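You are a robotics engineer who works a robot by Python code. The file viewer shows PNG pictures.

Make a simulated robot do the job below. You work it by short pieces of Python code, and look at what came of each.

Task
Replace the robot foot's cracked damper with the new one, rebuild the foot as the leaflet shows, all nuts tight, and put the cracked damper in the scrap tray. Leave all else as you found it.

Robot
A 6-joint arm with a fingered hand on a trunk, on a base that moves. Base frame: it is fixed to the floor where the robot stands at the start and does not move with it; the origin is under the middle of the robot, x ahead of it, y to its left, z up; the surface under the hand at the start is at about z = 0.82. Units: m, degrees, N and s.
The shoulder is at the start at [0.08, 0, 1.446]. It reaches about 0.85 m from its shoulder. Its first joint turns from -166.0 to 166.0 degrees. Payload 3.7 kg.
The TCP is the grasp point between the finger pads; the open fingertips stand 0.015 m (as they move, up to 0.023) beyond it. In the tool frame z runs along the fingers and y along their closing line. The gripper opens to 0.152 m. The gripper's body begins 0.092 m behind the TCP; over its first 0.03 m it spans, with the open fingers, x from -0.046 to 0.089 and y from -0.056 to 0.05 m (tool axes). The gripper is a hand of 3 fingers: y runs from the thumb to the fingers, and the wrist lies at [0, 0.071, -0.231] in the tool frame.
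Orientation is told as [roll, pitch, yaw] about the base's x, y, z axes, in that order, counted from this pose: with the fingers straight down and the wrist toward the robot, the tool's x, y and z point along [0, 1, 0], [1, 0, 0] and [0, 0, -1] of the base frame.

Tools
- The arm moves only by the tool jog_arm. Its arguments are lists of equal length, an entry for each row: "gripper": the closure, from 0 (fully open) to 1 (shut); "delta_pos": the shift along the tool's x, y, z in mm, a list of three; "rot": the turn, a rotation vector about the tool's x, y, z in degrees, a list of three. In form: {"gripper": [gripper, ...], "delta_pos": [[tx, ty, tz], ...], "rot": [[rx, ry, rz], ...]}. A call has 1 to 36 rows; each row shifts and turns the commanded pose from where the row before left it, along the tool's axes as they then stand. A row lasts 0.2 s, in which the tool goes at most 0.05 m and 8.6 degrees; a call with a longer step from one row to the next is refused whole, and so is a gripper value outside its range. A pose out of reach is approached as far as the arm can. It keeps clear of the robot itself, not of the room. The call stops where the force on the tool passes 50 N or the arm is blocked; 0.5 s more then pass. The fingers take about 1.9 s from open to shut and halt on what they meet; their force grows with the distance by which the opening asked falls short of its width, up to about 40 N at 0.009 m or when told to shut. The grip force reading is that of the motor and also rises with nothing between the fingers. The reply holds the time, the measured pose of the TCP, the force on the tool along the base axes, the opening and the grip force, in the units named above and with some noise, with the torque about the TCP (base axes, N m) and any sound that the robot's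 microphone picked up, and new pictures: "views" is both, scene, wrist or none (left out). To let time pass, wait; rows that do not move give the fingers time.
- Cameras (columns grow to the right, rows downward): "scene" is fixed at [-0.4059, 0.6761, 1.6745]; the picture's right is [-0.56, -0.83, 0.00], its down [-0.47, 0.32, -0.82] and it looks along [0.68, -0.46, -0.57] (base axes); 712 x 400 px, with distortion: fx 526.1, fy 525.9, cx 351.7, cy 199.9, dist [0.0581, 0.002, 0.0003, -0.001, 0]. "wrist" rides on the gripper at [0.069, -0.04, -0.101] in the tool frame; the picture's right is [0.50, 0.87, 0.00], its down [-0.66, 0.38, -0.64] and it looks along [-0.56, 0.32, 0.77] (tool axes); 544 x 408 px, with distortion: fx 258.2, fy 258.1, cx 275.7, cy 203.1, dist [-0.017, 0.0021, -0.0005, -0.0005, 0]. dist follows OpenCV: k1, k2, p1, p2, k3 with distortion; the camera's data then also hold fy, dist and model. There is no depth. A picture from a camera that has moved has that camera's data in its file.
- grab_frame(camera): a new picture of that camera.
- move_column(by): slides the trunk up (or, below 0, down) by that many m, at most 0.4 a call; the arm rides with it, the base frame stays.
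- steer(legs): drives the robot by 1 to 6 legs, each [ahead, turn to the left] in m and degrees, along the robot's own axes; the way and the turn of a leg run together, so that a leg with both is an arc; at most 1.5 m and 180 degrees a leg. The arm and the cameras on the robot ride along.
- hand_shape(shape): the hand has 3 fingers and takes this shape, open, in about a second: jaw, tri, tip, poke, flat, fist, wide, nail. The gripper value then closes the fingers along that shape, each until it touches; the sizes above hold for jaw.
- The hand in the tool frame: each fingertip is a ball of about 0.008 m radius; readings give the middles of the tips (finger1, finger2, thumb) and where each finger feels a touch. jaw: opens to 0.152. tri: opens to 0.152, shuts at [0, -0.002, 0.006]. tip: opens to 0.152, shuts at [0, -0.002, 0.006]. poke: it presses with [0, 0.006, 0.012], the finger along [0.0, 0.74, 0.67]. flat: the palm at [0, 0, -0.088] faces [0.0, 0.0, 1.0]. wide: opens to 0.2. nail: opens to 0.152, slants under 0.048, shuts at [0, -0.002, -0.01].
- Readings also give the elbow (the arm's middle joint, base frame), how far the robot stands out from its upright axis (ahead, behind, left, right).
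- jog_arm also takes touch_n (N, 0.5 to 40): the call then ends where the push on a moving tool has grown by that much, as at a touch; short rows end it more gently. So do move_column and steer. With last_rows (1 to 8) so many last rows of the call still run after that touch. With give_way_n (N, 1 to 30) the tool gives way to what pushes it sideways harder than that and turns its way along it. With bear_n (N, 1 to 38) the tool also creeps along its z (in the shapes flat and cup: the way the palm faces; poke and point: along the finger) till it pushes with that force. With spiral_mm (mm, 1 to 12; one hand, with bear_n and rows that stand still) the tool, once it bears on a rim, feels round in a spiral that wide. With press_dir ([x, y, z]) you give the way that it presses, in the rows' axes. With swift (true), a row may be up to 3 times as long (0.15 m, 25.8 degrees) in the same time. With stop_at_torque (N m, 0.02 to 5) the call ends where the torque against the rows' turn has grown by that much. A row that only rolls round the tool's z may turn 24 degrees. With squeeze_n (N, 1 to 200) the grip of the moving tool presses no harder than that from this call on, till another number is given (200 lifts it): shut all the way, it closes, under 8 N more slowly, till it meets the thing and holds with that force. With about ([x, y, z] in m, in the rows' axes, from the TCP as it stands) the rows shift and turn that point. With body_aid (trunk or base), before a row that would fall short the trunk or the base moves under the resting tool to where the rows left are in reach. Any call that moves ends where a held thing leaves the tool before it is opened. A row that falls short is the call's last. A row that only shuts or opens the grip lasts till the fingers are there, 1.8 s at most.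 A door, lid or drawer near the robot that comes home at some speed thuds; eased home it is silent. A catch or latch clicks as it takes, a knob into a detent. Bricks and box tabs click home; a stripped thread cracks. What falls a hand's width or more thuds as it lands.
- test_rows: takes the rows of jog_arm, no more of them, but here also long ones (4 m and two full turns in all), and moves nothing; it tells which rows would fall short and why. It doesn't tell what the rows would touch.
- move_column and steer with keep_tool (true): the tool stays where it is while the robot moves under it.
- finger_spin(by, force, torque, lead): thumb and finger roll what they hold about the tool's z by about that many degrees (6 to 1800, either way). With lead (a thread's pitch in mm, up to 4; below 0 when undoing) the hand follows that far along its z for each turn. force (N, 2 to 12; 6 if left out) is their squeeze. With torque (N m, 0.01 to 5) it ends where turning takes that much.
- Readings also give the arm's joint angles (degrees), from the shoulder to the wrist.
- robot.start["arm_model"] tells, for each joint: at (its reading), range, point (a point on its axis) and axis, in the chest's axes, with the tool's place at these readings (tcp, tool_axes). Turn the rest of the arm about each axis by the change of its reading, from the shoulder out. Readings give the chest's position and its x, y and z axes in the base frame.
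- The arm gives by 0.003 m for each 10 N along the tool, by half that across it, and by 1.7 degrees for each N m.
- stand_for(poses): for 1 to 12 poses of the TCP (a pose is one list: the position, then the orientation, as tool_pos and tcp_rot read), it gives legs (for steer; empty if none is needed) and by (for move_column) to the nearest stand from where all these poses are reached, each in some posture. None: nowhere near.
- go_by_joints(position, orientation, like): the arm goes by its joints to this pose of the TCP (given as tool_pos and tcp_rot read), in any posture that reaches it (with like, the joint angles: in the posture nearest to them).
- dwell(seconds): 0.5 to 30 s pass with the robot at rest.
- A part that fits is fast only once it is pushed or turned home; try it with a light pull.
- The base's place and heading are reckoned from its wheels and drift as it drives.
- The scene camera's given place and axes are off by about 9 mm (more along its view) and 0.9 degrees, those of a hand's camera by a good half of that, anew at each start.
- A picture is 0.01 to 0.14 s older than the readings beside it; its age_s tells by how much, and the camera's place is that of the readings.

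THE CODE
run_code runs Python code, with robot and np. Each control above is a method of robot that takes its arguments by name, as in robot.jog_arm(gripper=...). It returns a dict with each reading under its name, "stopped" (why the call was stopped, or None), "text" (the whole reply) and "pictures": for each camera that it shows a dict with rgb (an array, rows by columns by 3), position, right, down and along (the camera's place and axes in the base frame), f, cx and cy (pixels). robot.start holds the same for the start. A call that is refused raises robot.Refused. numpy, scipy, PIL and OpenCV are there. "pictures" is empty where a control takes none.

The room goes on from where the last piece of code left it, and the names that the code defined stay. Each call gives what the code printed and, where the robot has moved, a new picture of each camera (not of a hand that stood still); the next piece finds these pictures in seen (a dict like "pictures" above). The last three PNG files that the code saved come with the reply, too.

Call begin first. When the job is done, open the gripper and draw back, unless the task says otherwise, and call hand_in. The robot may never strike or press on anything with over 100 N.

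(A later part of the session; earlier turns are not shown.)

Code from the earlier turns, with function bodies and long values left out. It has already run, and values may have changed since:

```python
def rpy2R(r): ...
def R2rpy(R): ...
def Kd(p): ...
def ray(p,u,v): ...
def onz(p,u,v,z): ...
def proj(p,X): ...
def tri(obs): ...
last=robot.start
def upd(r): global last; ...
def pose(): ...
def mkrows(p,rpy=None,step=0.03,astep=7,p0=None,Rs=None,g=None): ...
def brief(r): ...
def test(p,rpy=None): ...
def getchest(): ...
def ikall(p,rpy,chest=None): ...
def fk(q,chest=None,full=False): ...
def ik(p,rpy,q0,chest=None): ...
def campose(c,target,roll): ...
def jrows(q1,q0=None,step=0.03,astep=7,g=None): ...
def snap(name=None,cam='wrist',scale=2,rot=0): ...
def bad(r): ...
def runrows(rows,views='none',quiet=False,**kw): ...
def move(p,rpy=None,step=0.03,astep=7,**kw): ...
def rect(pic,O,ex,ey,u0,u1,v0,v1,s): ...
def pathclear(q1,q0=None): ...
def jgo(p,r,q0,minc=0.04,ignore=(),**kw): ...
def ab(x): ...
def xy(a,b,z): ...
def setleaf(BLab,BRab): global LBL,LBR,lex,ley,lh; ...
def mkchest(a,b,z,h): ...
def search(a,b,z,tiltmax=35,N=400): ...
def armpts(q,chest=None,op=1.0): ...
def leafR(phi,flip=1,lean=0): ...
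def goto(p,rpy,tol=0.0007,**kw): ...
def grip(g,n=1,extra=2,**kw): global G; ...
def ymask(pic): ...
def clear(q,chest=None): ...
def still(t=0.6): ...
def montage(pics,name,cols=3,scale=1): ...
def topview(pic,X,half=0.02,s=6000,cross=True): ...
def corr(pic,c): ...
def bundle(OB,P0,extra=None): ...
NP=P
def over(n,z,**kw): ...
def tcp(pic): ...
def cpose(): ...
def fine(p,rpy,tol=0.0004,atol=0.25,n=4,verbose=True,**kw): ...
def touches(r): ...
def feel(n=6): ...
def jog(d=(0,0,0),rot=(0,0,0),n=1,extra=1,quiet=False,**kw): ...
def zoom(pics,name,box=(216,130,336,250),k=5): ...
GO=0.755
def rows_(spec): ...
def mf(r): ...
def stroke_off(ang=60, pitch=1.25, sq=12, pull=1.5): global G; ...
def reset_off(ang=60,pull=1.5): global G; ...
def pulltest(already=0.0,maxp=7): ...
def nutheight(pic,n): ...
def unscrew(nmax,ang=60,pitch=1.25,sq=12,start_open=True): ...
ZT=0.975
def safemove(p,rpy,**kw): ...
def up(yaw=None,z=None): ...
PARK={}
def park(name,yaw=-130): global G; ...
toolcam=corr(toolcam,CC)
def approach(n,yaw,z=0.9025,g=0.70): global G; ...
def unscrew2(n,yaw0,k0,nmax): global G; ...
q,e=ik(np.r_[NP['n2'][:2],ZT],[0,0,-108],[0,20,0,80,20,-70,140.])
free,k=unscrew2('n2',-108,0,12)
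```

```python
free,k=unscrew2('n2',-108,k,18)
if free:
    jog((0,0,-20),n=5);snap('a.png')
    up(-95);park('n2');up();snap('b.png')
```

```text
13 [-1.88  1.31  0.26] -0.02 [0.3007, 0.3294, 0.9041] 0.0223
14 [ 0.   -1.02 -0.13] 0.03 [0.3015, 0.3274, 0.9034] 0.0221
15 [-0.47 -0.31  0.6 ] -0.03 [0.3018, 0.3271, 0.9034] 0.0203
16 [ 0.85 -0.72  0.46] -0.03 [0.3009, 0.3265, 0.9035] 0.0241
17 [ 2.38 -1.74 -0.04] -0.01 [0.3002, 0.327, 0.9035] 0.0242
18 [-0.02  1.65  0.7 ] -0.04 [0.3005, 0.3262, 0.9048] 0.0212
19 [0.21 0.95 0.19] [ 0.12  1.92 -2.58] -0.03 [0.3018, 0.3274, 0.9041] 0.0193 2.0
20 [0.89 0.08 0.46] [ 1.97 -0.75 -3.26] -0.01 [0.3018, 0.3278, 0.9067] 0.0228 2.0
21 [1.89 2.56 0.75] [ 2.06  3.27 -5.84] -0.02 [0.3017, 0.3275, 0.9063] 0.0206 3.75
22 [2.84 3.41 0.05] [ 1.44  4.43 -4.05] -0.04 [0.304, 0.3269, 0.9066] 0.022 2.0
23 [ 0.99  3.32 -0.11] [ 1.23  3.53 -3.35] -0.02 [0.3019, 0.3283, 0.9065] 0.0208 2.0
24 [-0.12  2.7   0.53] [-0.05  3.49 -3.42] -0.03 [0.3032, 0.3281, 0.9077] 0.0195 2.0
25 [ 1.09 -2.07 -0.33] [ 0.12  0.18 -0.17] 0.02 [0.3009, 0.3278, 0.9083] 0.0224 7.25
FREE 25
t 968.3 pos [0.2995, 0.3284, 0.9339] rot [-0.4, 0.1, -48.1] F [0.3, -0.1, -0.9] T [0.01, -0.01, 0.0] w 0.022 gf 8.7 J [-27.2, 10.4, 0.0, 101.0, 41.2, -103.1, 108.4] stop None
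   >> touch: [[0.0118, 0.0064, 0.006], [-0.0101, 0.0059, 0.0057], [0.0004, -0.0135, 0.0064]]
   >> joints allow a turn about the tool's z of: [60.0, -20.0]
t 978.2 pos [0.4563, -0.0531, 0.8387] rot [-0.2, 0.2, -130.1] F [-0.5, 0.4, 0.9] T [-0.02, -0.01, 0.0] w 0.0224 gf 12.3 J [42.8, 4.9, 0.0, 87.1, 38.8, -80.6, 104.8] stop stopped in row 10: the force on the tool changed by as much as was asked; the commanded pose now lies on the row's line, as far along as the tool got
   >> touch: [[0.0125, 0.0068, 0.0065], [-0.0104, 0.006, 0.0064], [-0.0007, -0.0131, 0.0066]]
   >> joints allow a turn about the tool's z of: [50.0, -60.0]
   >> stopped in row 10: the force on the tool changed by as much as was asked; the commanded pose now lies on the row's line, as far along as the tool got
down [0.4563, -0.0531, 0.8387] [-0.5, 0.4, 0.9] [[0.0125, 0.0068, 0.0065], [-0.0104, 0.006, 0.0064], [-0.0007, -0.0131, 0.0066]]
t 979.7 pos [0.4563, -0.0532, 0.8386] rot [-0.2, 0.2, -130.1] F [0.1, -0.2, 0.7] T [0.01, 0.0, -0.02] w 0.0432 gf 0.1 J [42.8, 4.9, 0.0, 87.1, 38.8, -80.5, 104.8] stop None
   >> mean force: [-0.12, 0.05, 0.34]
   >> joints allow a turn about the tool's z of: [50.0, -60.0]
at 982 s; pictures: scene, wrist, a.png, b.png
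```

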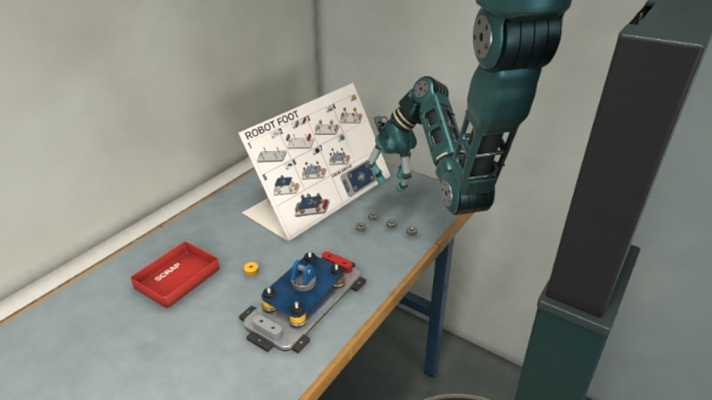

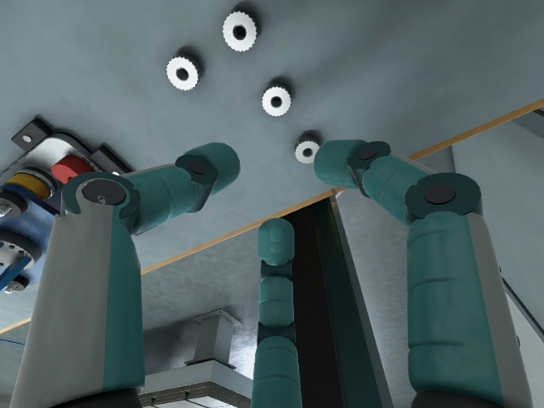

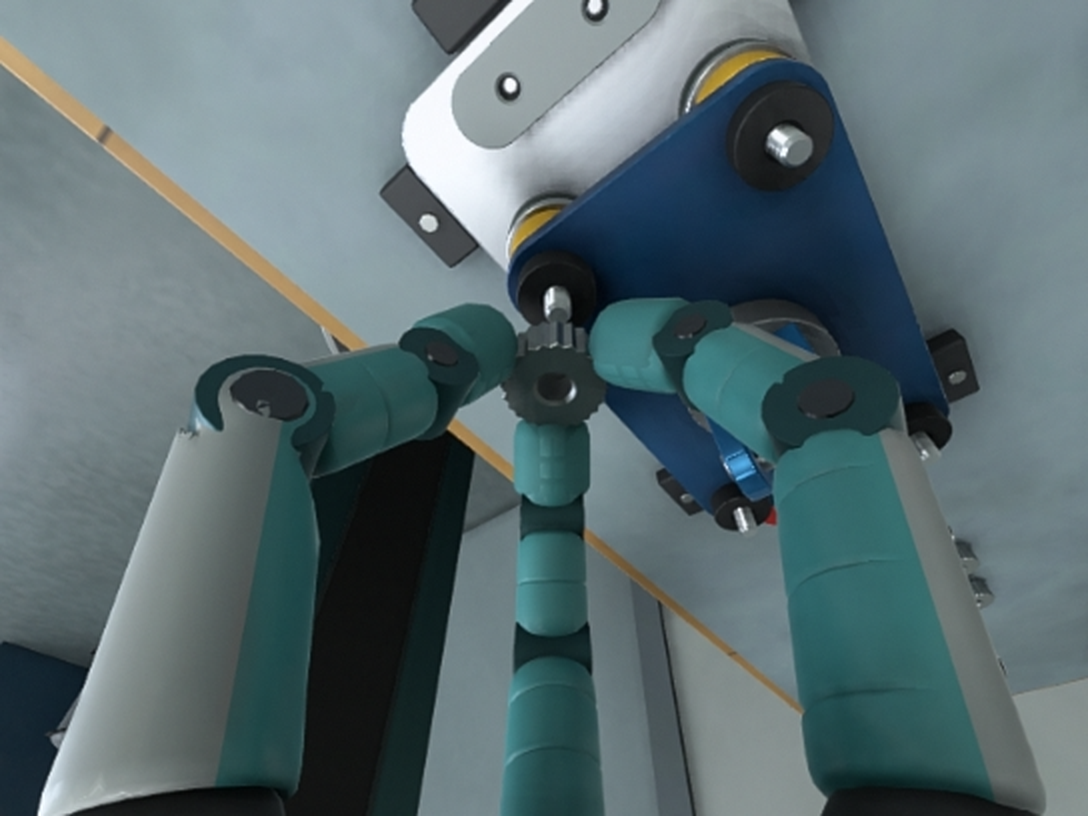

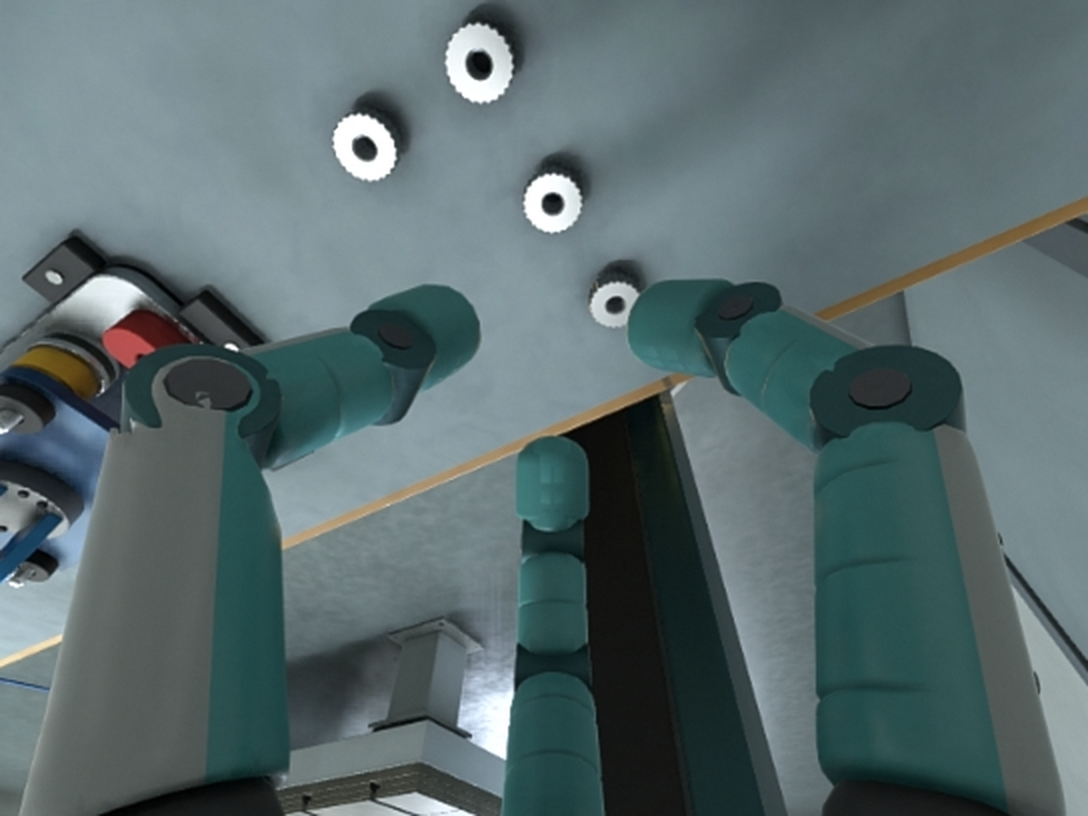

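```python
safemove(np.r_[NP['n4'][:2],ZT],[0,0,-100],quiet=True)
r=upd(robot.hand_shape(shape='nail'));G=0;print(r['fingertips'])
Z=[]
for g in (0.6,0.7,0.75,0.8,0.85):
    grip(g,1,1);print(g,last['width'],last['fingertips']);Z.append(snap())
montage(Z,'a.png')
```

```text
[[0.0716, 0.0419, 0.0067], [-0.0718, 0.0413, 0.0076], [-0.0001, -0.0835, 0.0069]]
t 988.0 pos [0.4198, 0.2203, 0.9755] rot [-0.2, -0.3, -100.1] F [0.0, 0.4, 0.5] T [0.01, -0.03, 0.02] w 0.0594 gf 0.0 J [-4.1, 8.7, 0.0, 112.8, 32.1, -95.4, 135.1] stop None
   >> mean force: [0.14, -0.03, -0.01]
   >> joints allow a turn about the tool's z of: [40.0, -30.0]
0.6 0.0594 [[0.0294, 0.0177, -0.002], [-0.0294, 0.0172, -0.0018], [0.0002, -0.0355, -0.001]]
t 989.4 pos [0.4198, 0.2203, 0.9755] rot [-0.2, -0.3, -100.1] F [0.1, -0.4, 0.3] T [0.0, 0.01, 0.01] w 0.0465 gf 0.1 J [-4.1, 8.7, 0.0, 112.8, 32.1, -95.4, 135.1] stop None
   >> mean force: [0.13, 0.01, 0.17]
   >> joints allow a turn about the tool's z of: [40.0, -30.0]
0.7 0.0465 [[0.0274, 0.0144, -0.0101], [-0.026, 0.0156, -0.0103], [0.0005, -0.0315, -0.0096]]
t 990.4 pos [0.4198, 0.2203, 0.9755] rot [-0.2, -0.3, -100.1] F [-0.1, 0.9, 0.2] T [0.01, -0.04, 0.01] w 0.0366 gf 0.1 J [-4.1, 8.7, 0.0, 112.8, 32.1, -95.4, 135.1] stop None
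   >> mean force: [0.03, 0.04, -0.25]
   >> joints allow a turn about the tool's z of: [40.0, -30.0]
0.75 0.0366 [[0.0217, 0.0128, -0.0104], [-0.0206, 0.0124, -0.011], [0.0, -0.0259, -0.0116]]
t 991.4 pos [0.4198, 0.2204, 0.9755] rot [-0.2, -0.3, -100.1] F [-0.4, 0.1, 0.1] T [-0.02, 0.01, 0.0] w 0.0305 gf 0.1 J [-4.1, 8.7, 0.0, 112.8, 32.1, -95.4, 135.1] stop None
   >> mean force: [-0.07, 0.03, -0.07]
   >> joints allow a turn about the tool's z of: [40.0, -30.0]
0.8 0.0305 [[0.0192, 0.0109, -0.0111], [-0.0205, 0.0113, -0.0105], [0.0002, -0.024, -0.0101]]
t 992.7 pos [0.4198, 0.2203, 0.9755] rot [-0.2, -0.3, -100.1] F [0.6, 0.3, 0.5] T [-0.04, -0.02, 0.04] w 0.023 gf 0.1 J [-4.1, 8.7, 0.0, 112.8, 32.1, -95.4, 135.1] stop None
   >> mean force: [-0.25, 0.14, -0.02]
   >> joints allow a turn about the tool's z of: [40.0, -30.0]
0.85 0.023 [[0.0164, 0.0089, -0.0101], [-0.0158, 0.0083, -0.0111], [-0.0006, -0.0204, -0.0099]]
at 993 s; pictures: scene, wrist, a.png
```

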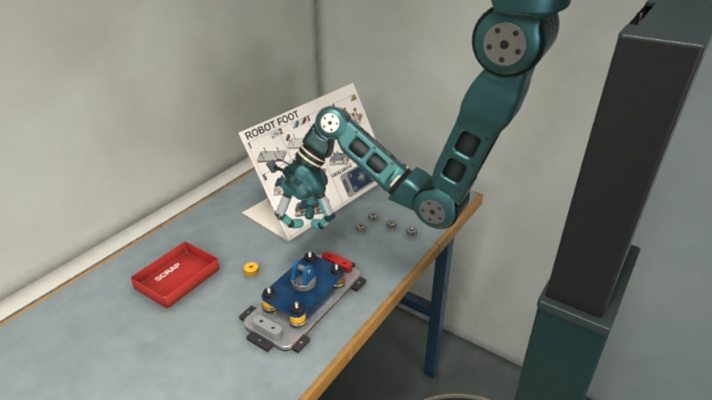

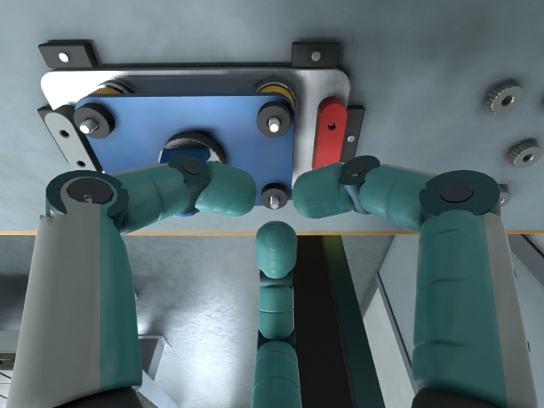

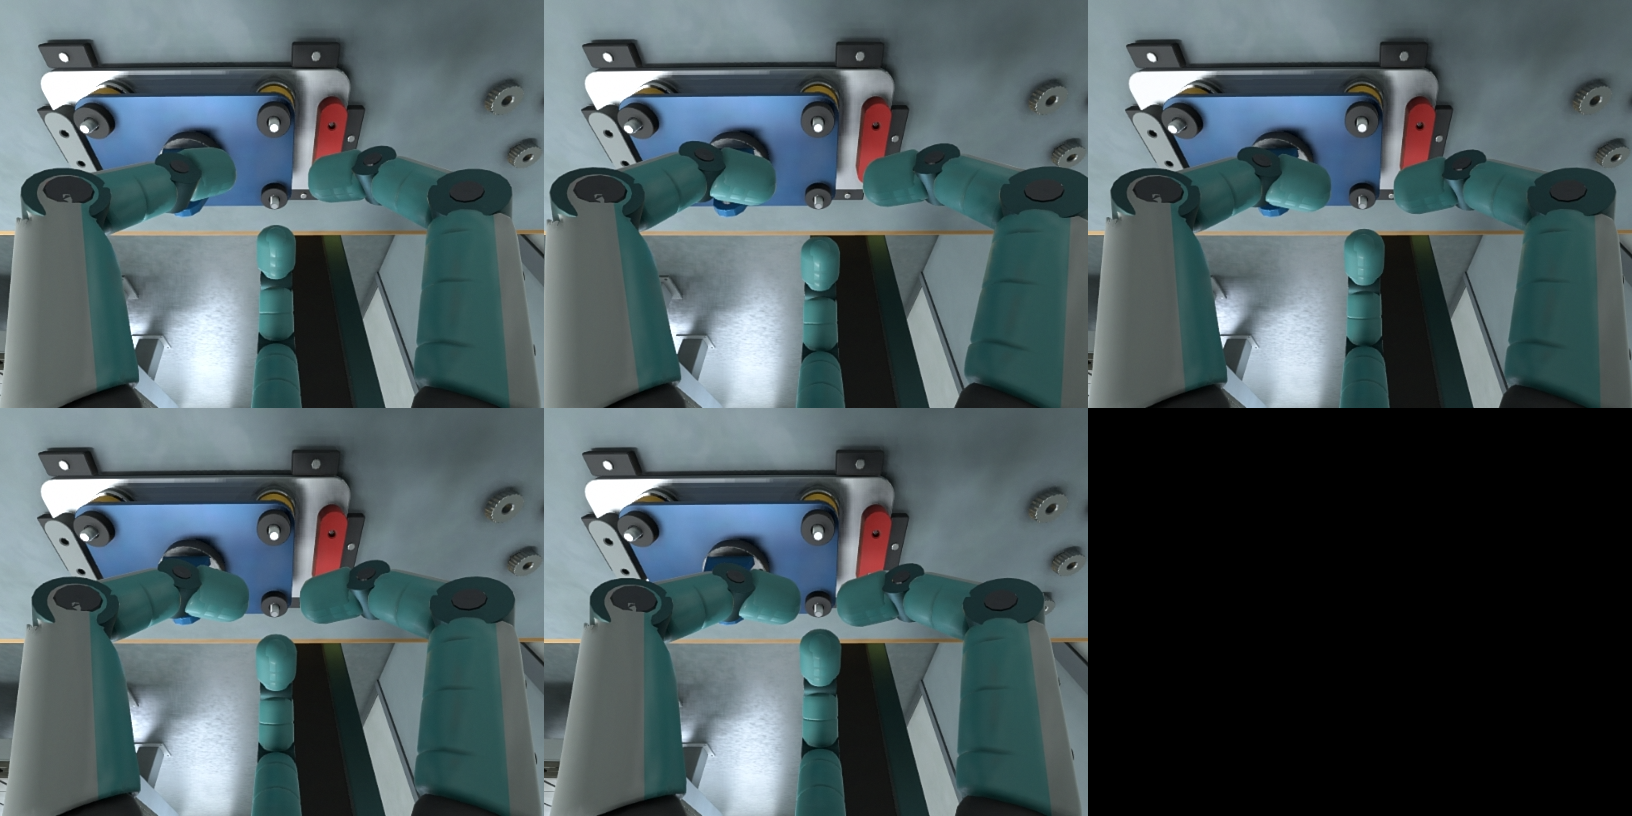

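```python
r=upd(robot.hand_shape(shape='tip'));G=0
grip(0.72,1,1)
YB=dict(n1=-100,n4=-100,n3=-128,n2=-60)
n='n4'
safemove(np.r_[NP[n][:2],0.92],[0,0,YB[n]],quiet=True)
fine(np.r_[NP[n][:2],0.92],[0,0,YB[n]],n=1);still();A=snap()
fine(np.r_[NP[n][:2],0.898],[0,0,YB[n]],n=2,touch_n=4)
p,R=pose();r=move(p-[0,0,0.014],[0,0,YB[n]],step=0.001,touch_n=2.5);B=snap();print(tcp(B)[0])
zoom([A,B],'b.png',(196,100,356,260),5)
```

```text
t 996.2 pos [0.4198, 0.2203, 0.9755] rot [-0.2, -0.3, -100.1] F [0.4, 0.7, -0.2] T [-0.01, -0.02, 0.04] w 0.0422 gf 0.1 J [-4.1, 8.7, 0.0, 112.8, 32.1, -95.4, 135.1] stop None
   >> mean force: [-0.08, 0.05, 0.02]
   >> joints allow a turn about the tool's z of: [40.0, -30.0]
fine 0 err mm [-1.62  0.61 -0.26] [-0.06  0.2  -0.11] read [ 0.6  0.5 -0.3] F [-0.2, 0.4, -0.9]
fine 1 err mm [-1.08  2.01  0.28] [ 0.41 -0.09 -0.07] read [-1.  -1.  -0.1] F [0.5, -0.8, -0.2]
t 1003.2 pos [0.4192, 0.2239, 0.8897] rot [-0.1, 0.3, -100.1] F [-0.6, -0.2, -0.2] T [0.03, 0.01, 0.0] w 0.0429 gf 0.2 J [-4.4, 4.9, 0.0, 98.3, 32.7, -79.4, 125.6] stop stopped in row 14: the force on the tool changed by as much as was asked; the commanded pose now lies on the row's line, as far along as the tool got
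   >> touch: [-, -, [-0.0021, -0.033, 0.016]]
   >> joints allow a turn about the tool's z of: [40.0, -60.0]
   >> stopped in row 14: the force on the tool changed by as much as was asked; the commanded pose now lies on the row's line, as far along as the tool got
[0.4182 0.2241 0.8906]
at 1003 s; pictures: scene, wrist, b.png
```

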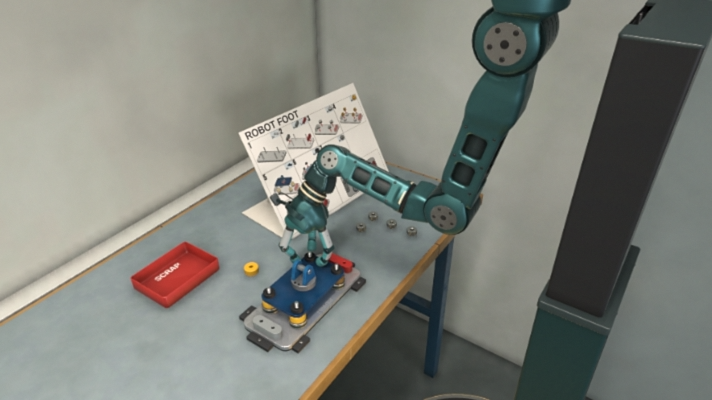

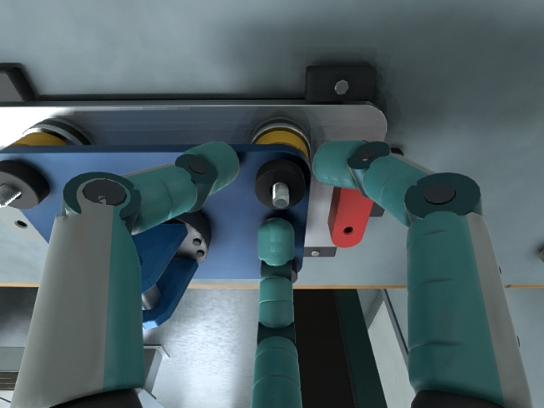

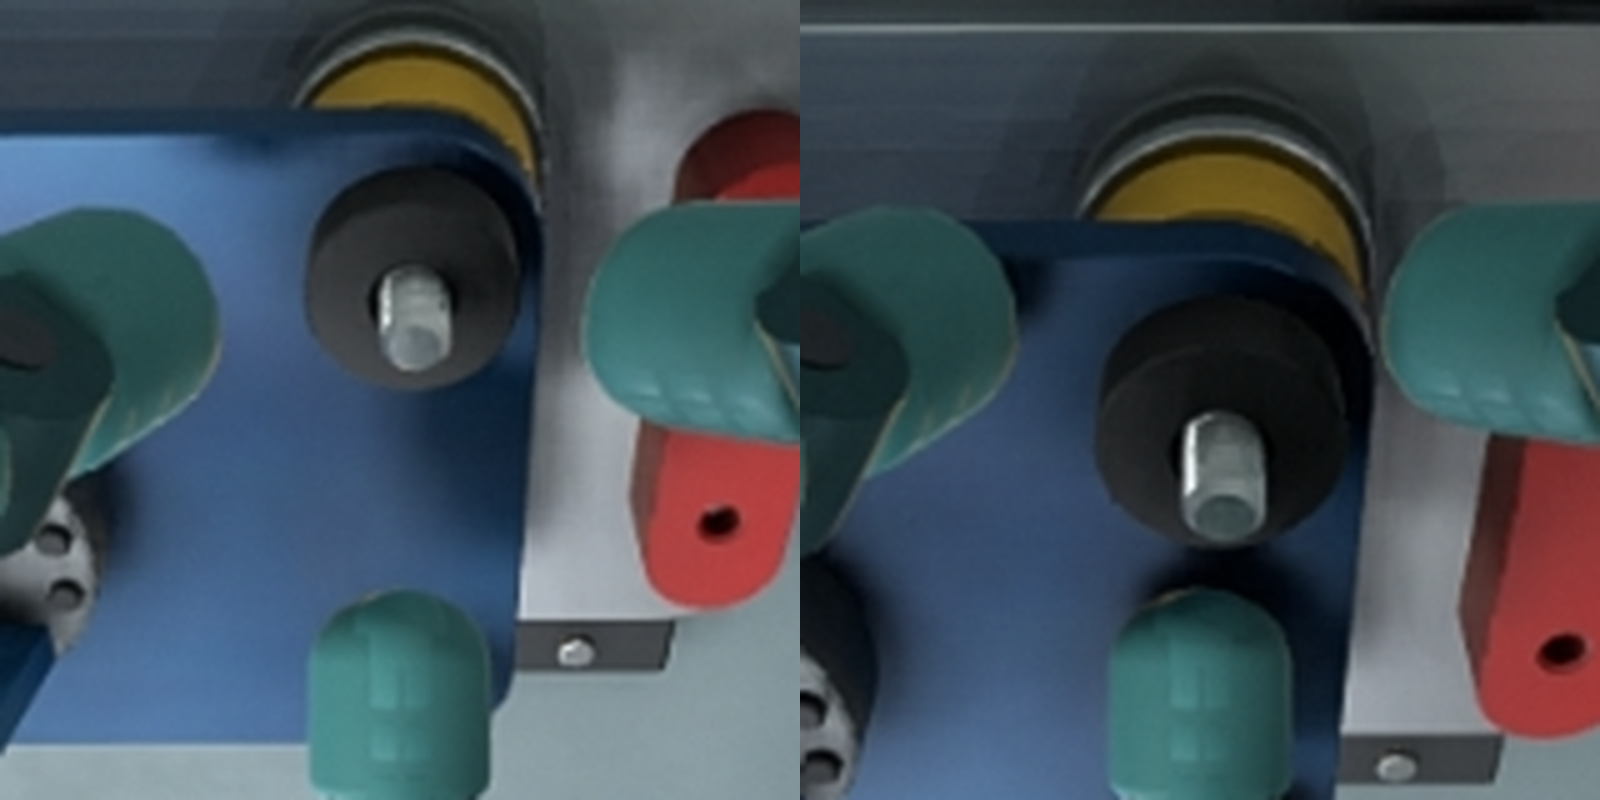

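```python
def toolpt(u,v,z):
    r=ray(toolcam,u,v);return toolcam['position']+r*(z-toolcam['position'][2])/r[2]
print(toolpt(280.3,189.5,0.006))
jog((0.3,2.4,0));A=snap()
grip(1.0,1,4,squeeze_n=6);feel(2);B=snap()
jog((0,0,-6),n=3,extra=3);C=snap()
zoom([A,B,C],'b.png',(206,120,346,260),4)
```

```text
[0.0002 0.0027 0.006 ]
t 1003.9 pos [0.4183, 0.2214, 0.8892] rot [-0.1, 0.3, -100.1] F [0.3, 0.2, -0.2] T [0.01, 0.03, 0.0] w 0.0429 gf 0.0 J [-4.1, 4.7, 0.0, 98.6, 32.8, -79.7, 125.4] stop None
   >> joints allow a turn about the tool's z of: [40.0, -60.0]
t 1005.4 pos [0.4178, 0.2221, 0.8899] rot [-0.2, -0.1, -100.2] F [0.5, -0.1, 1.0] T [-0.02, -0.02, 0.01] w 0.0203 gf 4.1 J [-4.3, 5.0, 0.0, 98.4, 32.4, -80.0, 125.8] stop None
   >> mean force: [0.09, -0.09, 0.84]
   >> touch: [[0.0131, 0.0058, 0.0069], [-0.0097, 0.0058, 0.0066], [0.002, -0.0145, 0.0076]]
   >> joints allow a turn about the tool's z of: [40.0, -60.0]
tips [[18.1, 10.0, 7.3], [-14.9, 9.6, 5.7], [0.2, -18.6, 6.7]] centre [1.71 0.35] r 19.01 F [0.08 0.18 0.58] T [ 0.02  0.   -0.02]
touch [[13.0, 5.9, 7.0], [-10.0, 6.2, 6.1], [1.9, -14.1, 8.3]]
t 1008.1 pos [0.4182, 0.2217, 0.8964] rot [-0.2, -0.2, -100.2] F [0.1, 0.7, -0.7] T [0.01, 0.02, -0.02] w 0.0211 gf 3.8 J [-4.2, 5.1, 0.0, 99.6, 32.3, -81.2, 126.4] stop None
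   >> mean force: [0.09, 0.32, -0.05]
   >> touch: [[0.0132, 0.0061, 0.007], [-0.0105, 0.0059, 0.0058], [0.0023, -0.0132, 0.0062]]
   >> joints allow a turn about the tool's z of: [40.0, -60.0]
at 1008 s; pictures: scene, wrist, b.png
```

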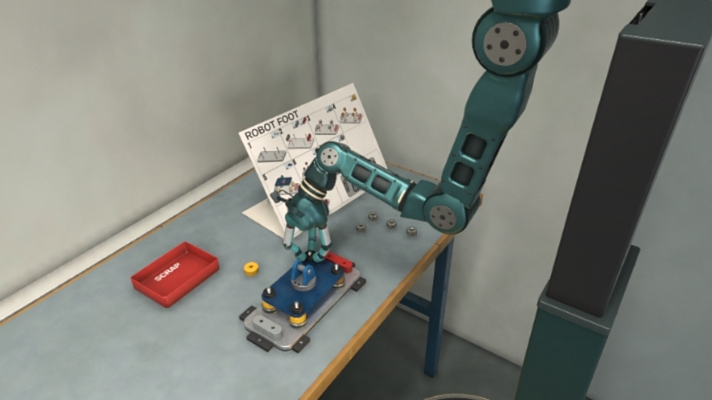

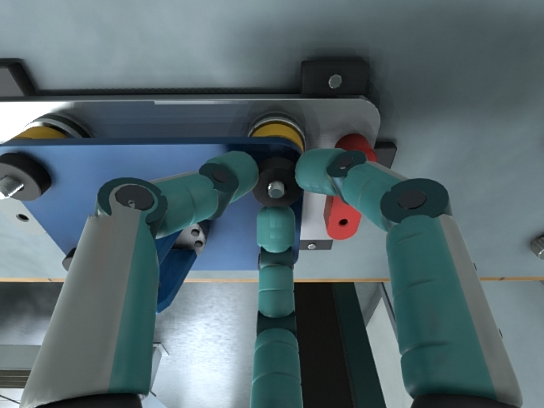

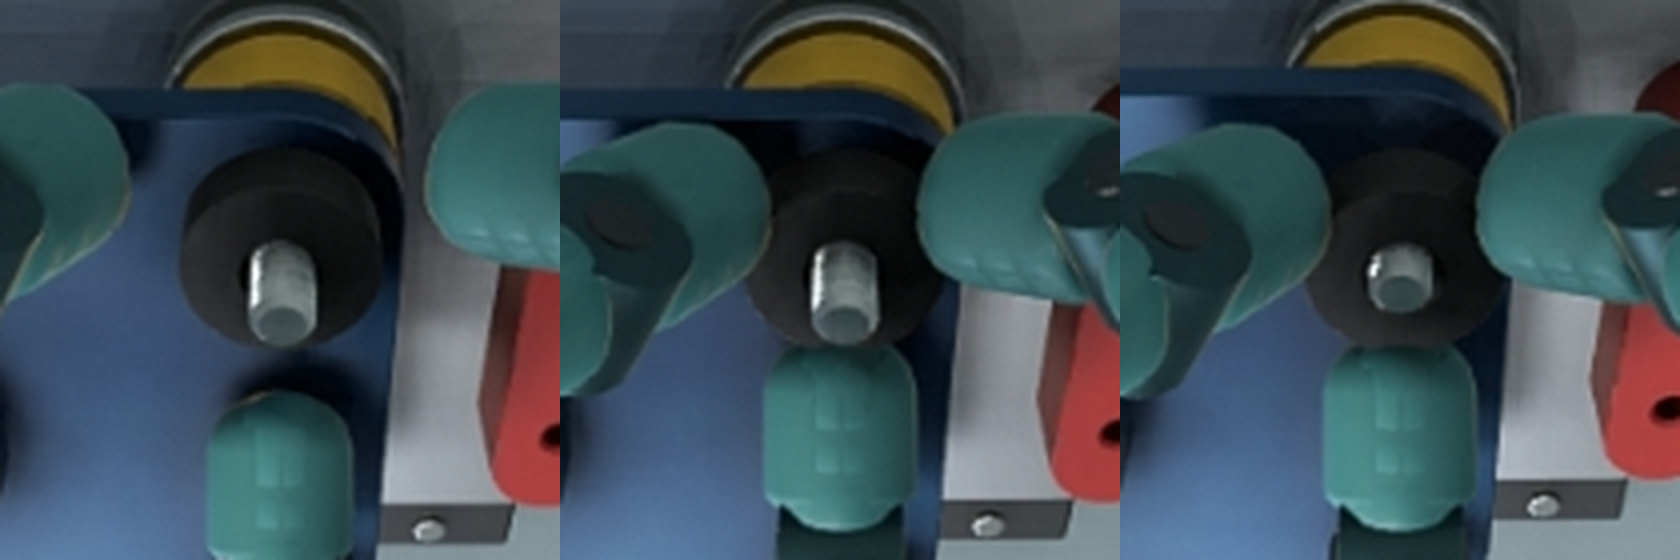

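```python
jog((0,0,-24),n=10,extra=2);A=snap()
up();B=park('b4');zoom([A,PARK['b4'][1],B],'b.png',(206,110,346,250),4)
```

```text
t 1011.0 pos [0.4185, 0.2219, 0.9206] rot [-0.2, -0.2, -100.2] F [0.2, 0.5, -0.4] T [-0.02, 0.01, -0.03] w 0.0215 gf 3.8 J [-4.2, 5.8, 0.0, 104.1, 32.0, -85.6, 129.2] stop None
   >> mean force: [0.17, -0.17, -0.24]
   >> touch: [[0.0136, 0.0064, 0.007], [-0.0105, 0.0049, 0.0065], [0.0017, -0.013, 0.0057]]
   >> joints allow a turn about the tool's z of: [40.0, -50.0]
t 1017.8 pos [0.4159, 0.0586, 0.8355] rot [0.2, 0.1, -130.1] F [0.2, -0.2, 1.9] T [-0.03, 0.01, -0.03] w 0.0214 gf 5.2 J [23.0, -6.4, 0.0, 99.4, 33.0, -69.4, 121.9] stop stopped in row 11: the force on the tool changed by as much as was asked; the commanded pose now lies on the row's line, as far along as the tool got
   >> touch: [[0.0137, 0.0072, 0.0081], [-0.0106, 0.0064, 0.0061], [0.0024, -0.0129, 0.0064]]
   >> joints allow a turn about the tool's z of: [30.0, -70.0]
   >> stopped in row 11: the force on the tool changed by as much as was asked; the commanded pose now lies on the row's line, as far along as the tool got
down [0.4159, 0.0586, 0.8355] [0.2, -0.2, 1.9] [[0.0137, 0.0072, 0.0081], [-0.0106, 0.0064, 0.0061], [0.0024, -0.0129, 0.0064]]
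t 1019.3 pos [0.4159, 0.0584, 0.8352] rot [0.1, 0.1, -130.1] F [0.0, 0.0, 0.4] T [0.02, 0.0, -0.01] w 0.0436 gf 0.0 J [23.0, -6.4, 0.0, 99.3, 33.1, -69.4, 121.9] stop None
   >> mean force: [-0.08, 0.34, 0.93]
   >> joints allow a turn about the tool's z of: [30.0, -70.0]
at 1021 s; pictures: scene, wrist, b.png
```

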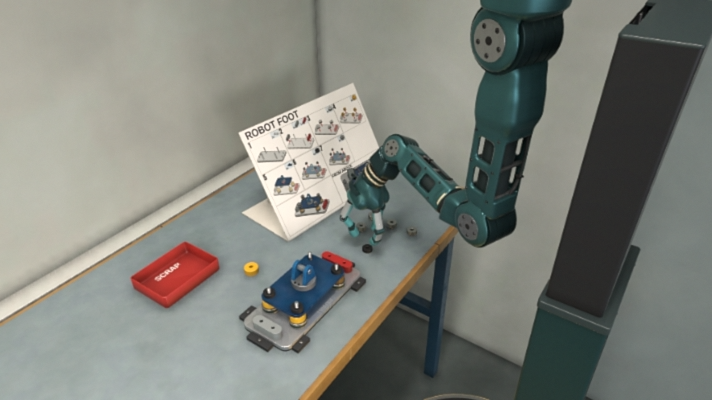

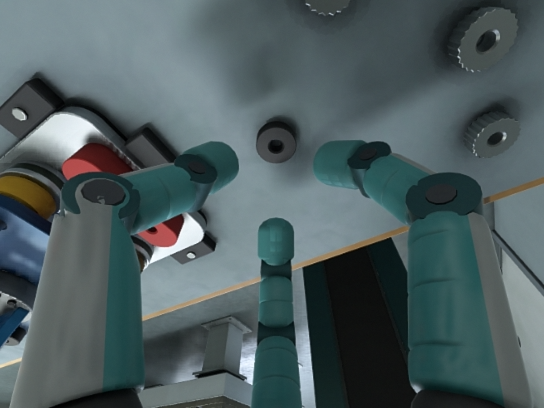

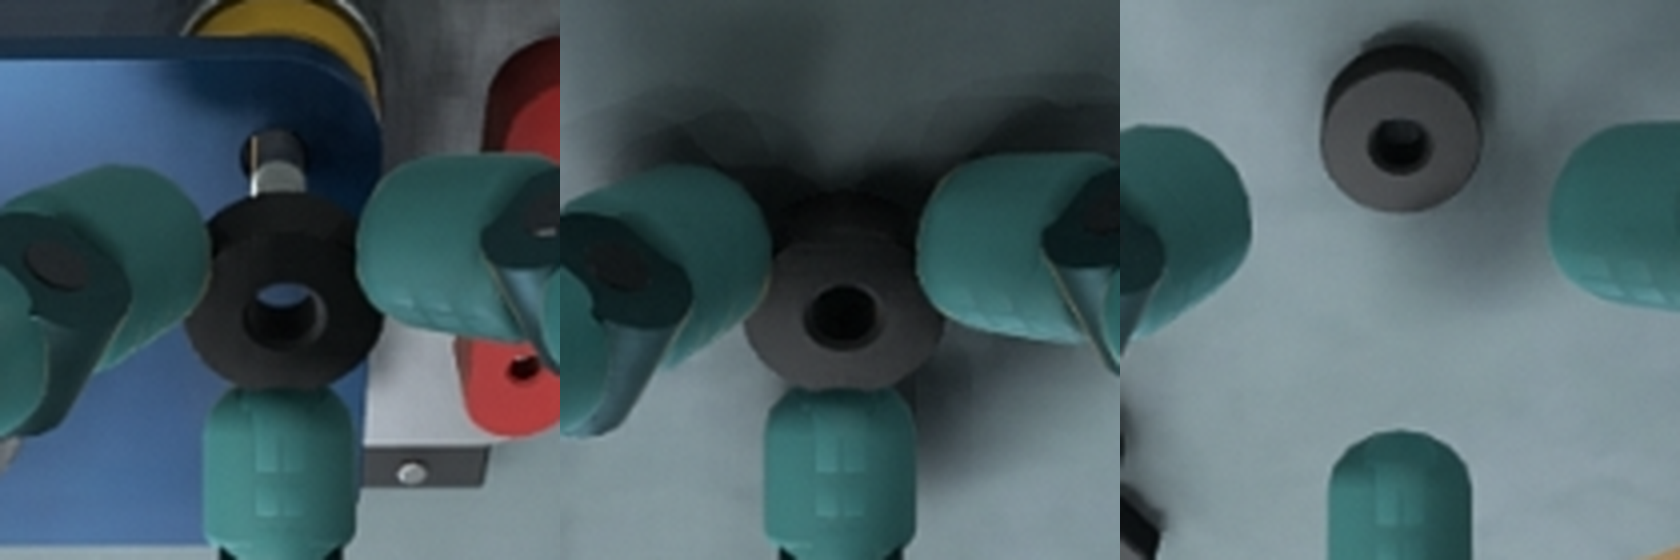

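```python
def pickbush(n):
    global G
    up();G=0.72;y=[0,0,YB[n]];X=NP[n][:2]
    safemove(np.r_[X,ZT],[0,0,min(YB[n],-90)],quiet=True)
    safemove(np.r_[X,0.915],y,quiet=True)
    fine(np.r_[X,0.915],y,n=1,verbose=False)
    fine(np.r_[X,0.897],y,n=1,touch_n=4)
    pp,R=cpose();rows=mkrows(np.r_[X,0.886],y,0.001,p0=pp,Rs=R);r=runrows(rows,quiet=True,touch_n=2.5)
    pp,R=cpose();d=R.T@np.r_[X-pp[:2],0]*1000;print('off',d,pp)
    if np.linalg.norm(d)>1.5: jog((d[0]*.8,d[1]*.8,0),quiet=True)
    grip(1.0,1,4,squeeze_n=6);A=snap()
    jog((0,0,-30),n=12,extra=2);B=snap()
    return A,B
A,B=pickbush('n1');zoom([A,B],'b.png',(206,110,346,250),4)
```

```text
fine 0 err mm [-0.17  1.47 -1.57] [-0.03  0.14 -0.07] read [-0.5 -0.4 -0.5] F [0.1, 0.0, 0.4]
t 1029.3 pos [0.3727, 0.3547, 0.8898] rot [0.0, 0.2, -99.8] F [0.1, 0.6, 1.0] T [-0.02, -0.03, 0.0] w 0.0426 gf 0.1 J [-26.5, 11.6, 0.0, 89.6, 22.7, -67.7, 144.1] stop stopped in row 9: the force on the tool changed by as much as was asked; the commanded pose now lies on the row's line, as far along as the tool got
   >> touch: [[0.0229, 0.0162, 0.0159], -, -]
   >> joints allow a turn about the tool's z of: [20.0, -100.0]
   >> stopped in row 9: the force on the tool changed by as much as was asked; the commanded pose now lies on the row's line, as far along as the tool got
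off [ 0.7682  2.0527 -0.0076] [0.3723 0.3551 0.89  ]
t 1032.0 pos [0.3728, 0.3531, 0.8901] rot [-0.1, 0.1, -99.7] F [0.0, 0.2, 0.5] T [0.01, -0.04, 0.01] w 0.022 gf 6.0 J [-26.3, 11.4, 0.0, 89.7, 22.9, -67.8, 143.9] stop None
   >> mean force: [0.61, 0.1, 0.36]
   >> touch: [[0.0112, 0.0063, 0.006], [-0.0111, 0.0066, 0.0056], [-0.0012, -0.0131, 0.0056]]
   >> joints allow a turn about the tool's z of: [20.0, -90.0]
t 1034.9 pos [0.3731, 0.3521, 0.921] rot [-0.1, 0.1, -99.7] F [0.3, 0.1, 0.3] T [0.02, 0.03, 0.01] w 0.022 gf 6.5 J [-26.3, 12.0, 0.0, 95.5, 22.0, -73.6, 146.4] stop None
   >> mean force: [0.72, 0.28, 0.21]
   >> touch: [[0.0112, 0.0066, 0.0059], [-0.0124, 0.0075, 0.0053], [-0.0003, -0.0132, 0.006]]
   >> joints allow a turn about the tool's z of: [20.0, -80.0]
at 1035 s; pictures: scene, wrist, b.png
```

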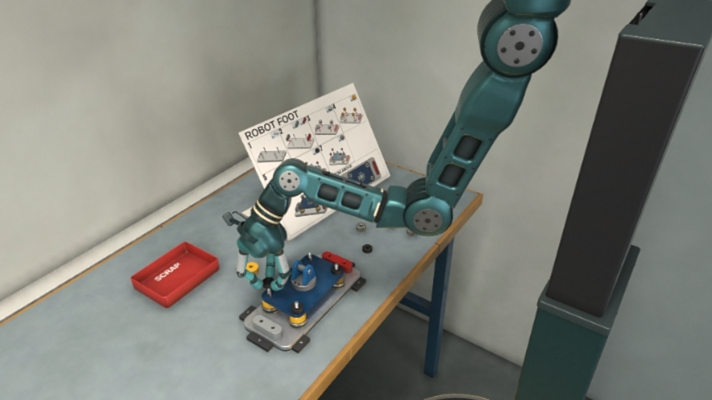

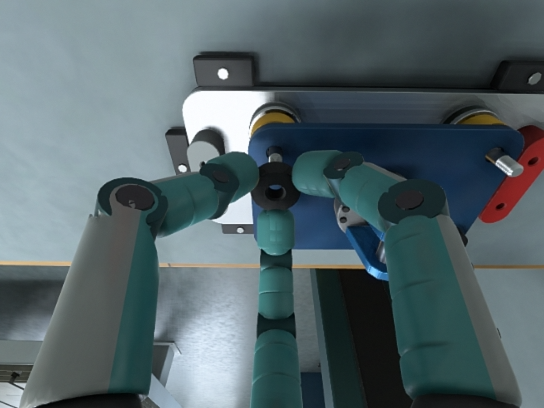

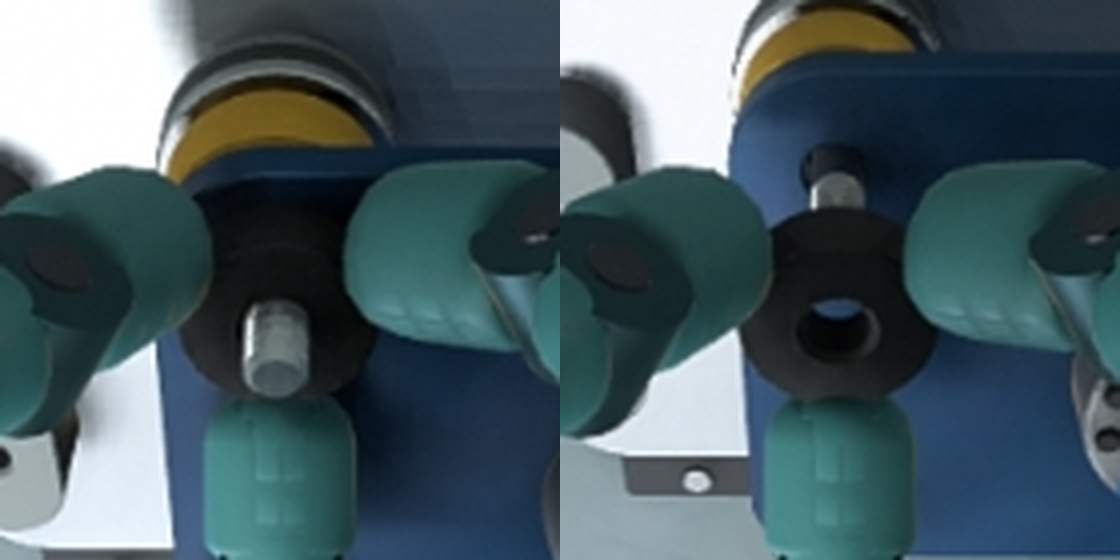

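```python
up();P_=park('b1')
A,B=pickbush('n2');zoom([P_,A,B],'b.png',(206,110,346,250),4)
```

```text
t 1042.9 pos [0.4361, 0.0015, 0.8358] rot [0.2, -0.1, -130.3] F [0.4, -0.3, 0.7] T [-0.01, 0.0, 0.0] w 0.0232 gf 5.7 J [34.0, -1.6, 0.0, 94.2, 36.4, -75.3, 112.4] stop stopped in row 9: the force on the tool changed by as much as was asked; the commanded pose now lies on the row's line, as far along as the tool got
   >> touch: [[0.0111, 0.0062, 0.0062], [-0.0126, 0.0062, 0.0055], [-0.0013, -0.0138, 0.0062]]
   >> joints allow a turn about the tool's z of: [40.0, -70.0]
   >> stopped in row 9: the force on the tool changed by as much as was asked; the commanded pose now lies on the row's line, as far along as the tool got
down [0.4361, 0.0015, 0.8358] [0.4, -0.3, 0.7] [[0.0111, 0.0062, 0.0062], [-0.0126, 0.0062, 0.0055], [-0.0013, -0.0138, 0.0062]]
t 1044.8 pos [0.4362, 0.0014, 0.8357] rot [0.2, -0.1, -130.3] F [-0.2, 1.0, -0.1] T [-0.01, 0.02, 0.0] w 0.0408 gf 0.2 J [34.0, -1.6, 0.0, 94.2, 36.4, -75.3, 112.4] stop None
   >> mean force: [-0.39, 0.17, 0.8]
   >> joints allow a turn about the tool's z of: [40.0, -70.0]
fine 0 err mm [-0.3  -1.18 -1.11] [ 0.18 -0.   -0.07] read [-1.4  1.1 -0.9] F [-0.1, 0.1, 0.0]
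t 1056.0 pos [0.3004, 0.3284, 0.8901] rot [-0.1, -0.3, -60.1] F [-0.1, -0.1, 2.7] T [0.01, -0.08, -0.03] w 0.0431 gf 0.1 J [-27.9, 6.9, 0.0, 95.8, 37.4, -88.6, 112.1] stop stopped in row 10: the force on the tool changed by as much as was asked; the commanded pose now lies on the row's line, as far along as the tool got
   >> touch: [[0.0246, 0.012, 0.0165], -, -]
   >> joints allow a turn about the tool's z of: [50.0, -40.0]
   >> stopped in row 10: the force on the tool changed by as much as was asked; the commanded pose now lies on the row's line, as far along as the tool got
off [-0.0047  1.8483  0.0092] [0.3006 0.3296 0.8901]
t 1058.7 pos [0.3006, 0.3289, 0.8893] rot [-0.2, -0.2, -60.1] F [1.2, 1.5, 0.4] T [0.03, -0.02, -0.03] w 0.0222 gf 5.9 J [-27.6, 6.9, 0.0, 95.8, 37.6, -88.7, 111.9] stop None
   >> mean force: [0.6, 0.78, 2.26]
   >> touch: [[0.0096, 0.0055, 0.0067], [-0.0131, 0.0067, 0.0047], [-0.0006, -0.0116, 0.0058]]
   >> joints allow a turn about the tool's z of: [50.0, -40.0]
t 1062.0 pos [0.3016, 0.328, 0.9181] rot [-0.2, -0.2, -60.1] F [-0.9, 0.3, -0.2] T [-0.01, 0.0, -0.01] w 0.0214 gf 6.1 J [-27.6, 7.5, 0.0, 101.4, 37.6, -93.7, 115.7] stop None
   >> mean force: [0.0, 0.32, 0.32]
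   >> touch: [[0.0097, 0.006, 0.0059], [-0.0133, 0.0072, 0.0054], [-0.0003, -0.0107, 0.0063]]
   >> joints allow a turn about the tool's z of: [50.0, -30.0]
at 1062 s; pictures: scene, wrist, b.png
```

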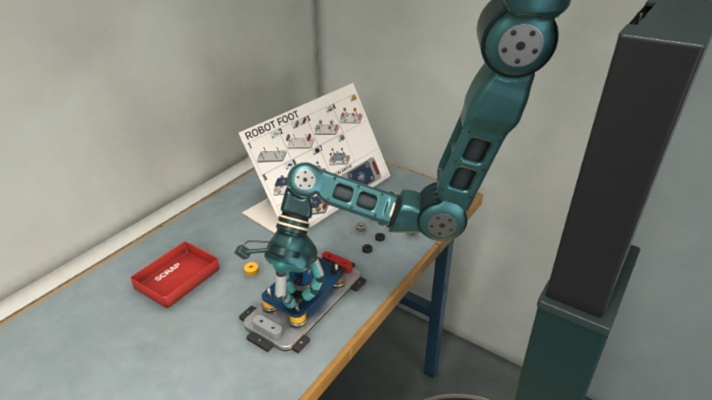

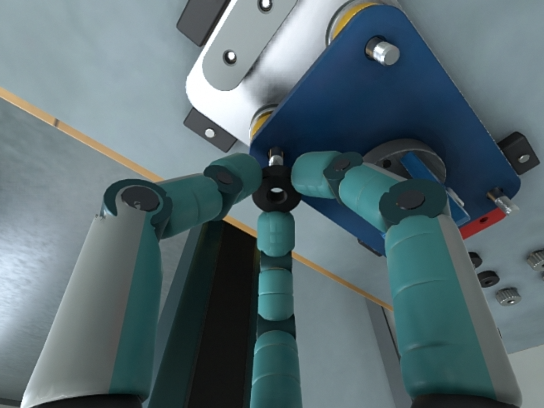

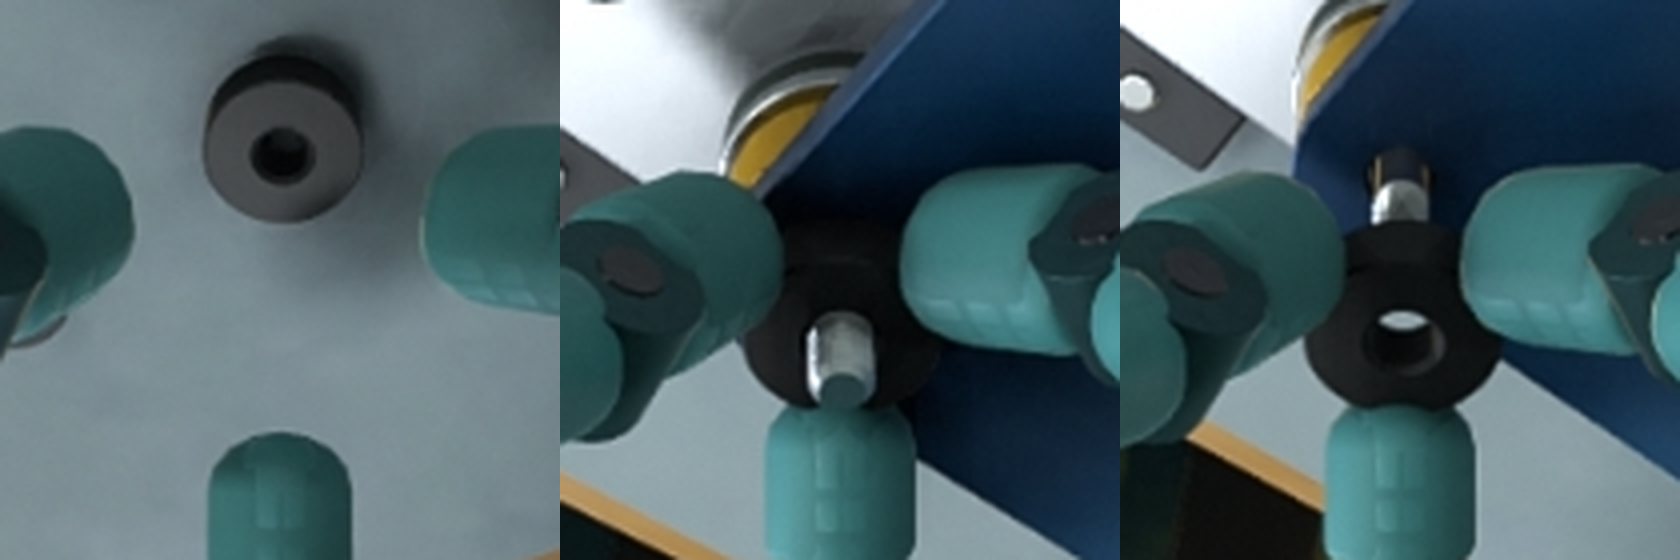

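```python
jog((0,0,-15),n=2,quiet=True);up(-95);P_=park('b2')
A,B=pickbush('n3');zoom([P_,A,B],'b.png',(206,110,346,250),4)
```

```text
t 1071.4 pos [0.3795, -0.0184, 0.8361] rot [0.0, 0.2, -129.9] F [0.3, 0.6, 0.2] T [0.04, 0.01, 0.0] w 0.0209 gf 5.8 J [42.1, -9.6, 0.0, 102.2, 38.4, -80.5, 105.5] stop stopped in row 9: the force on the tool changed by as much as was asked; the commanded pose now lies on the row's line, as far along as the tool got
   >> touch: [[0.0102, 0.0065, 0.0067], [-0.0135, 0.0073, 0.006], [0.0004, -0.0112, 0.0076]]
   >> joints allow a turn about the tool's z of: [50.0, -50.0]
   >> stopped in row 9: the force on the tool changed by as much as was asked; the commanded pose now lies on the row's line, as far along as the tool got
down [0.3795, -0.0184, 0.8361] [0.3, 0.6, 0.2] [[0.0102, 0.0065, 0.0067], [-0.0135, 0.0073, 0.006], [0.0004, -0.0112, 0.0076]]
t 1073.1 pos [0.3794, -0.0184, 0.8361] rot [0.0, 0.1, -129.9] F [0.4, -0.4, 1.3] T [-0.01, 0.01, -0.02] w 0.0445 gf 0.1 J [42.1, -9.6, 0.0, 102.2, 38.4, -80.5, 105.5] stop None
   >> mean force: [-0.25, 0.21, 0.79]
   >> touch: [[0.0225, 0.0162, 0.0154], -, -]
   >> joints allow a turn about the tool's z of: [50.0, -50.0]
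fine 0 err mm [ 2.19  0.05 -0.79] [ 0.05 -0.24  0.06] read [ 0.   1.1 -1.3] F [0.8, 0.1, 0.3]
t 1083.2 pos [0.3478, 0.1972, 0.8891] rot [0.1, 0.2, -128.0] F [-0.2, -0.5, 3.1] T [0.05, -0.04, 0.01] w 0.0422 gf 0.1 J [-12.5, -11.2, 0.0, 115.3, 13.5, -66.1, 159.3] stop stopped in row 11: the force on the tool changed by as much as was asked; the commanded pose now lies on the row's line, as far along as the tool got
   >> touch: [-, -, [0.0001, -0.0322, 0.0156]]
   >> joints allow a turn about the tool's z of: [10.0, -80.0]
   >> stopped in row 11: the force on the tool changed by as much as was asked; the commanded pose now lies on the row's line, as far along as the tool got
off [0.237  0.0417 0.    ] [0.3483 0.1972 0.8899]
t 1085.0 pos [0.3478, 0.1971, 0.8891] rot [0.1, 0.1, -128.0] F [0.4, 1.7, 2.8] T [-0.03, -0.07, 0.0] w 0.0204 gf 6.3 J [-12.4, -11.2, 0.0, 115.4, 13.5, -66.1, 159.2] stop None
   >> mean force: [0.36, 0.72, 2.94]
   >> touch: [[0.0129, 0.008, 0.0057], [-0.0102, 0.0073, 0.0062], [0.0015, -0.0127, 0.0092]]
   >> joints allow a turn about the tool's z of: [10.0, -80.0]
t 1088.3 pos [0.3487, 0.1976, 0.9186] rot [0.1, 0.1, -127.9] F [-0.1, 0.8, 0.3] T [-0.03, -0.01, 0.01] w 0.0204 gf 5.6 J [-12.5, -10.2, 0.0, 121.1, 12.9, -72.8, 160.9] stop None
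   >> mean force: [-0.15, 0.2, 0.17]
   >> touch: [[0.0119, 0.0084, 0.0055], [-0.0096, 0.0067, 0.0062], [0.0004, -0.0106, 0.0058]]
   >> joints allow a turn about the tool's z of: [0.0, -70.0]
at 1088 s; pictures: scene, wrist, b.png
```

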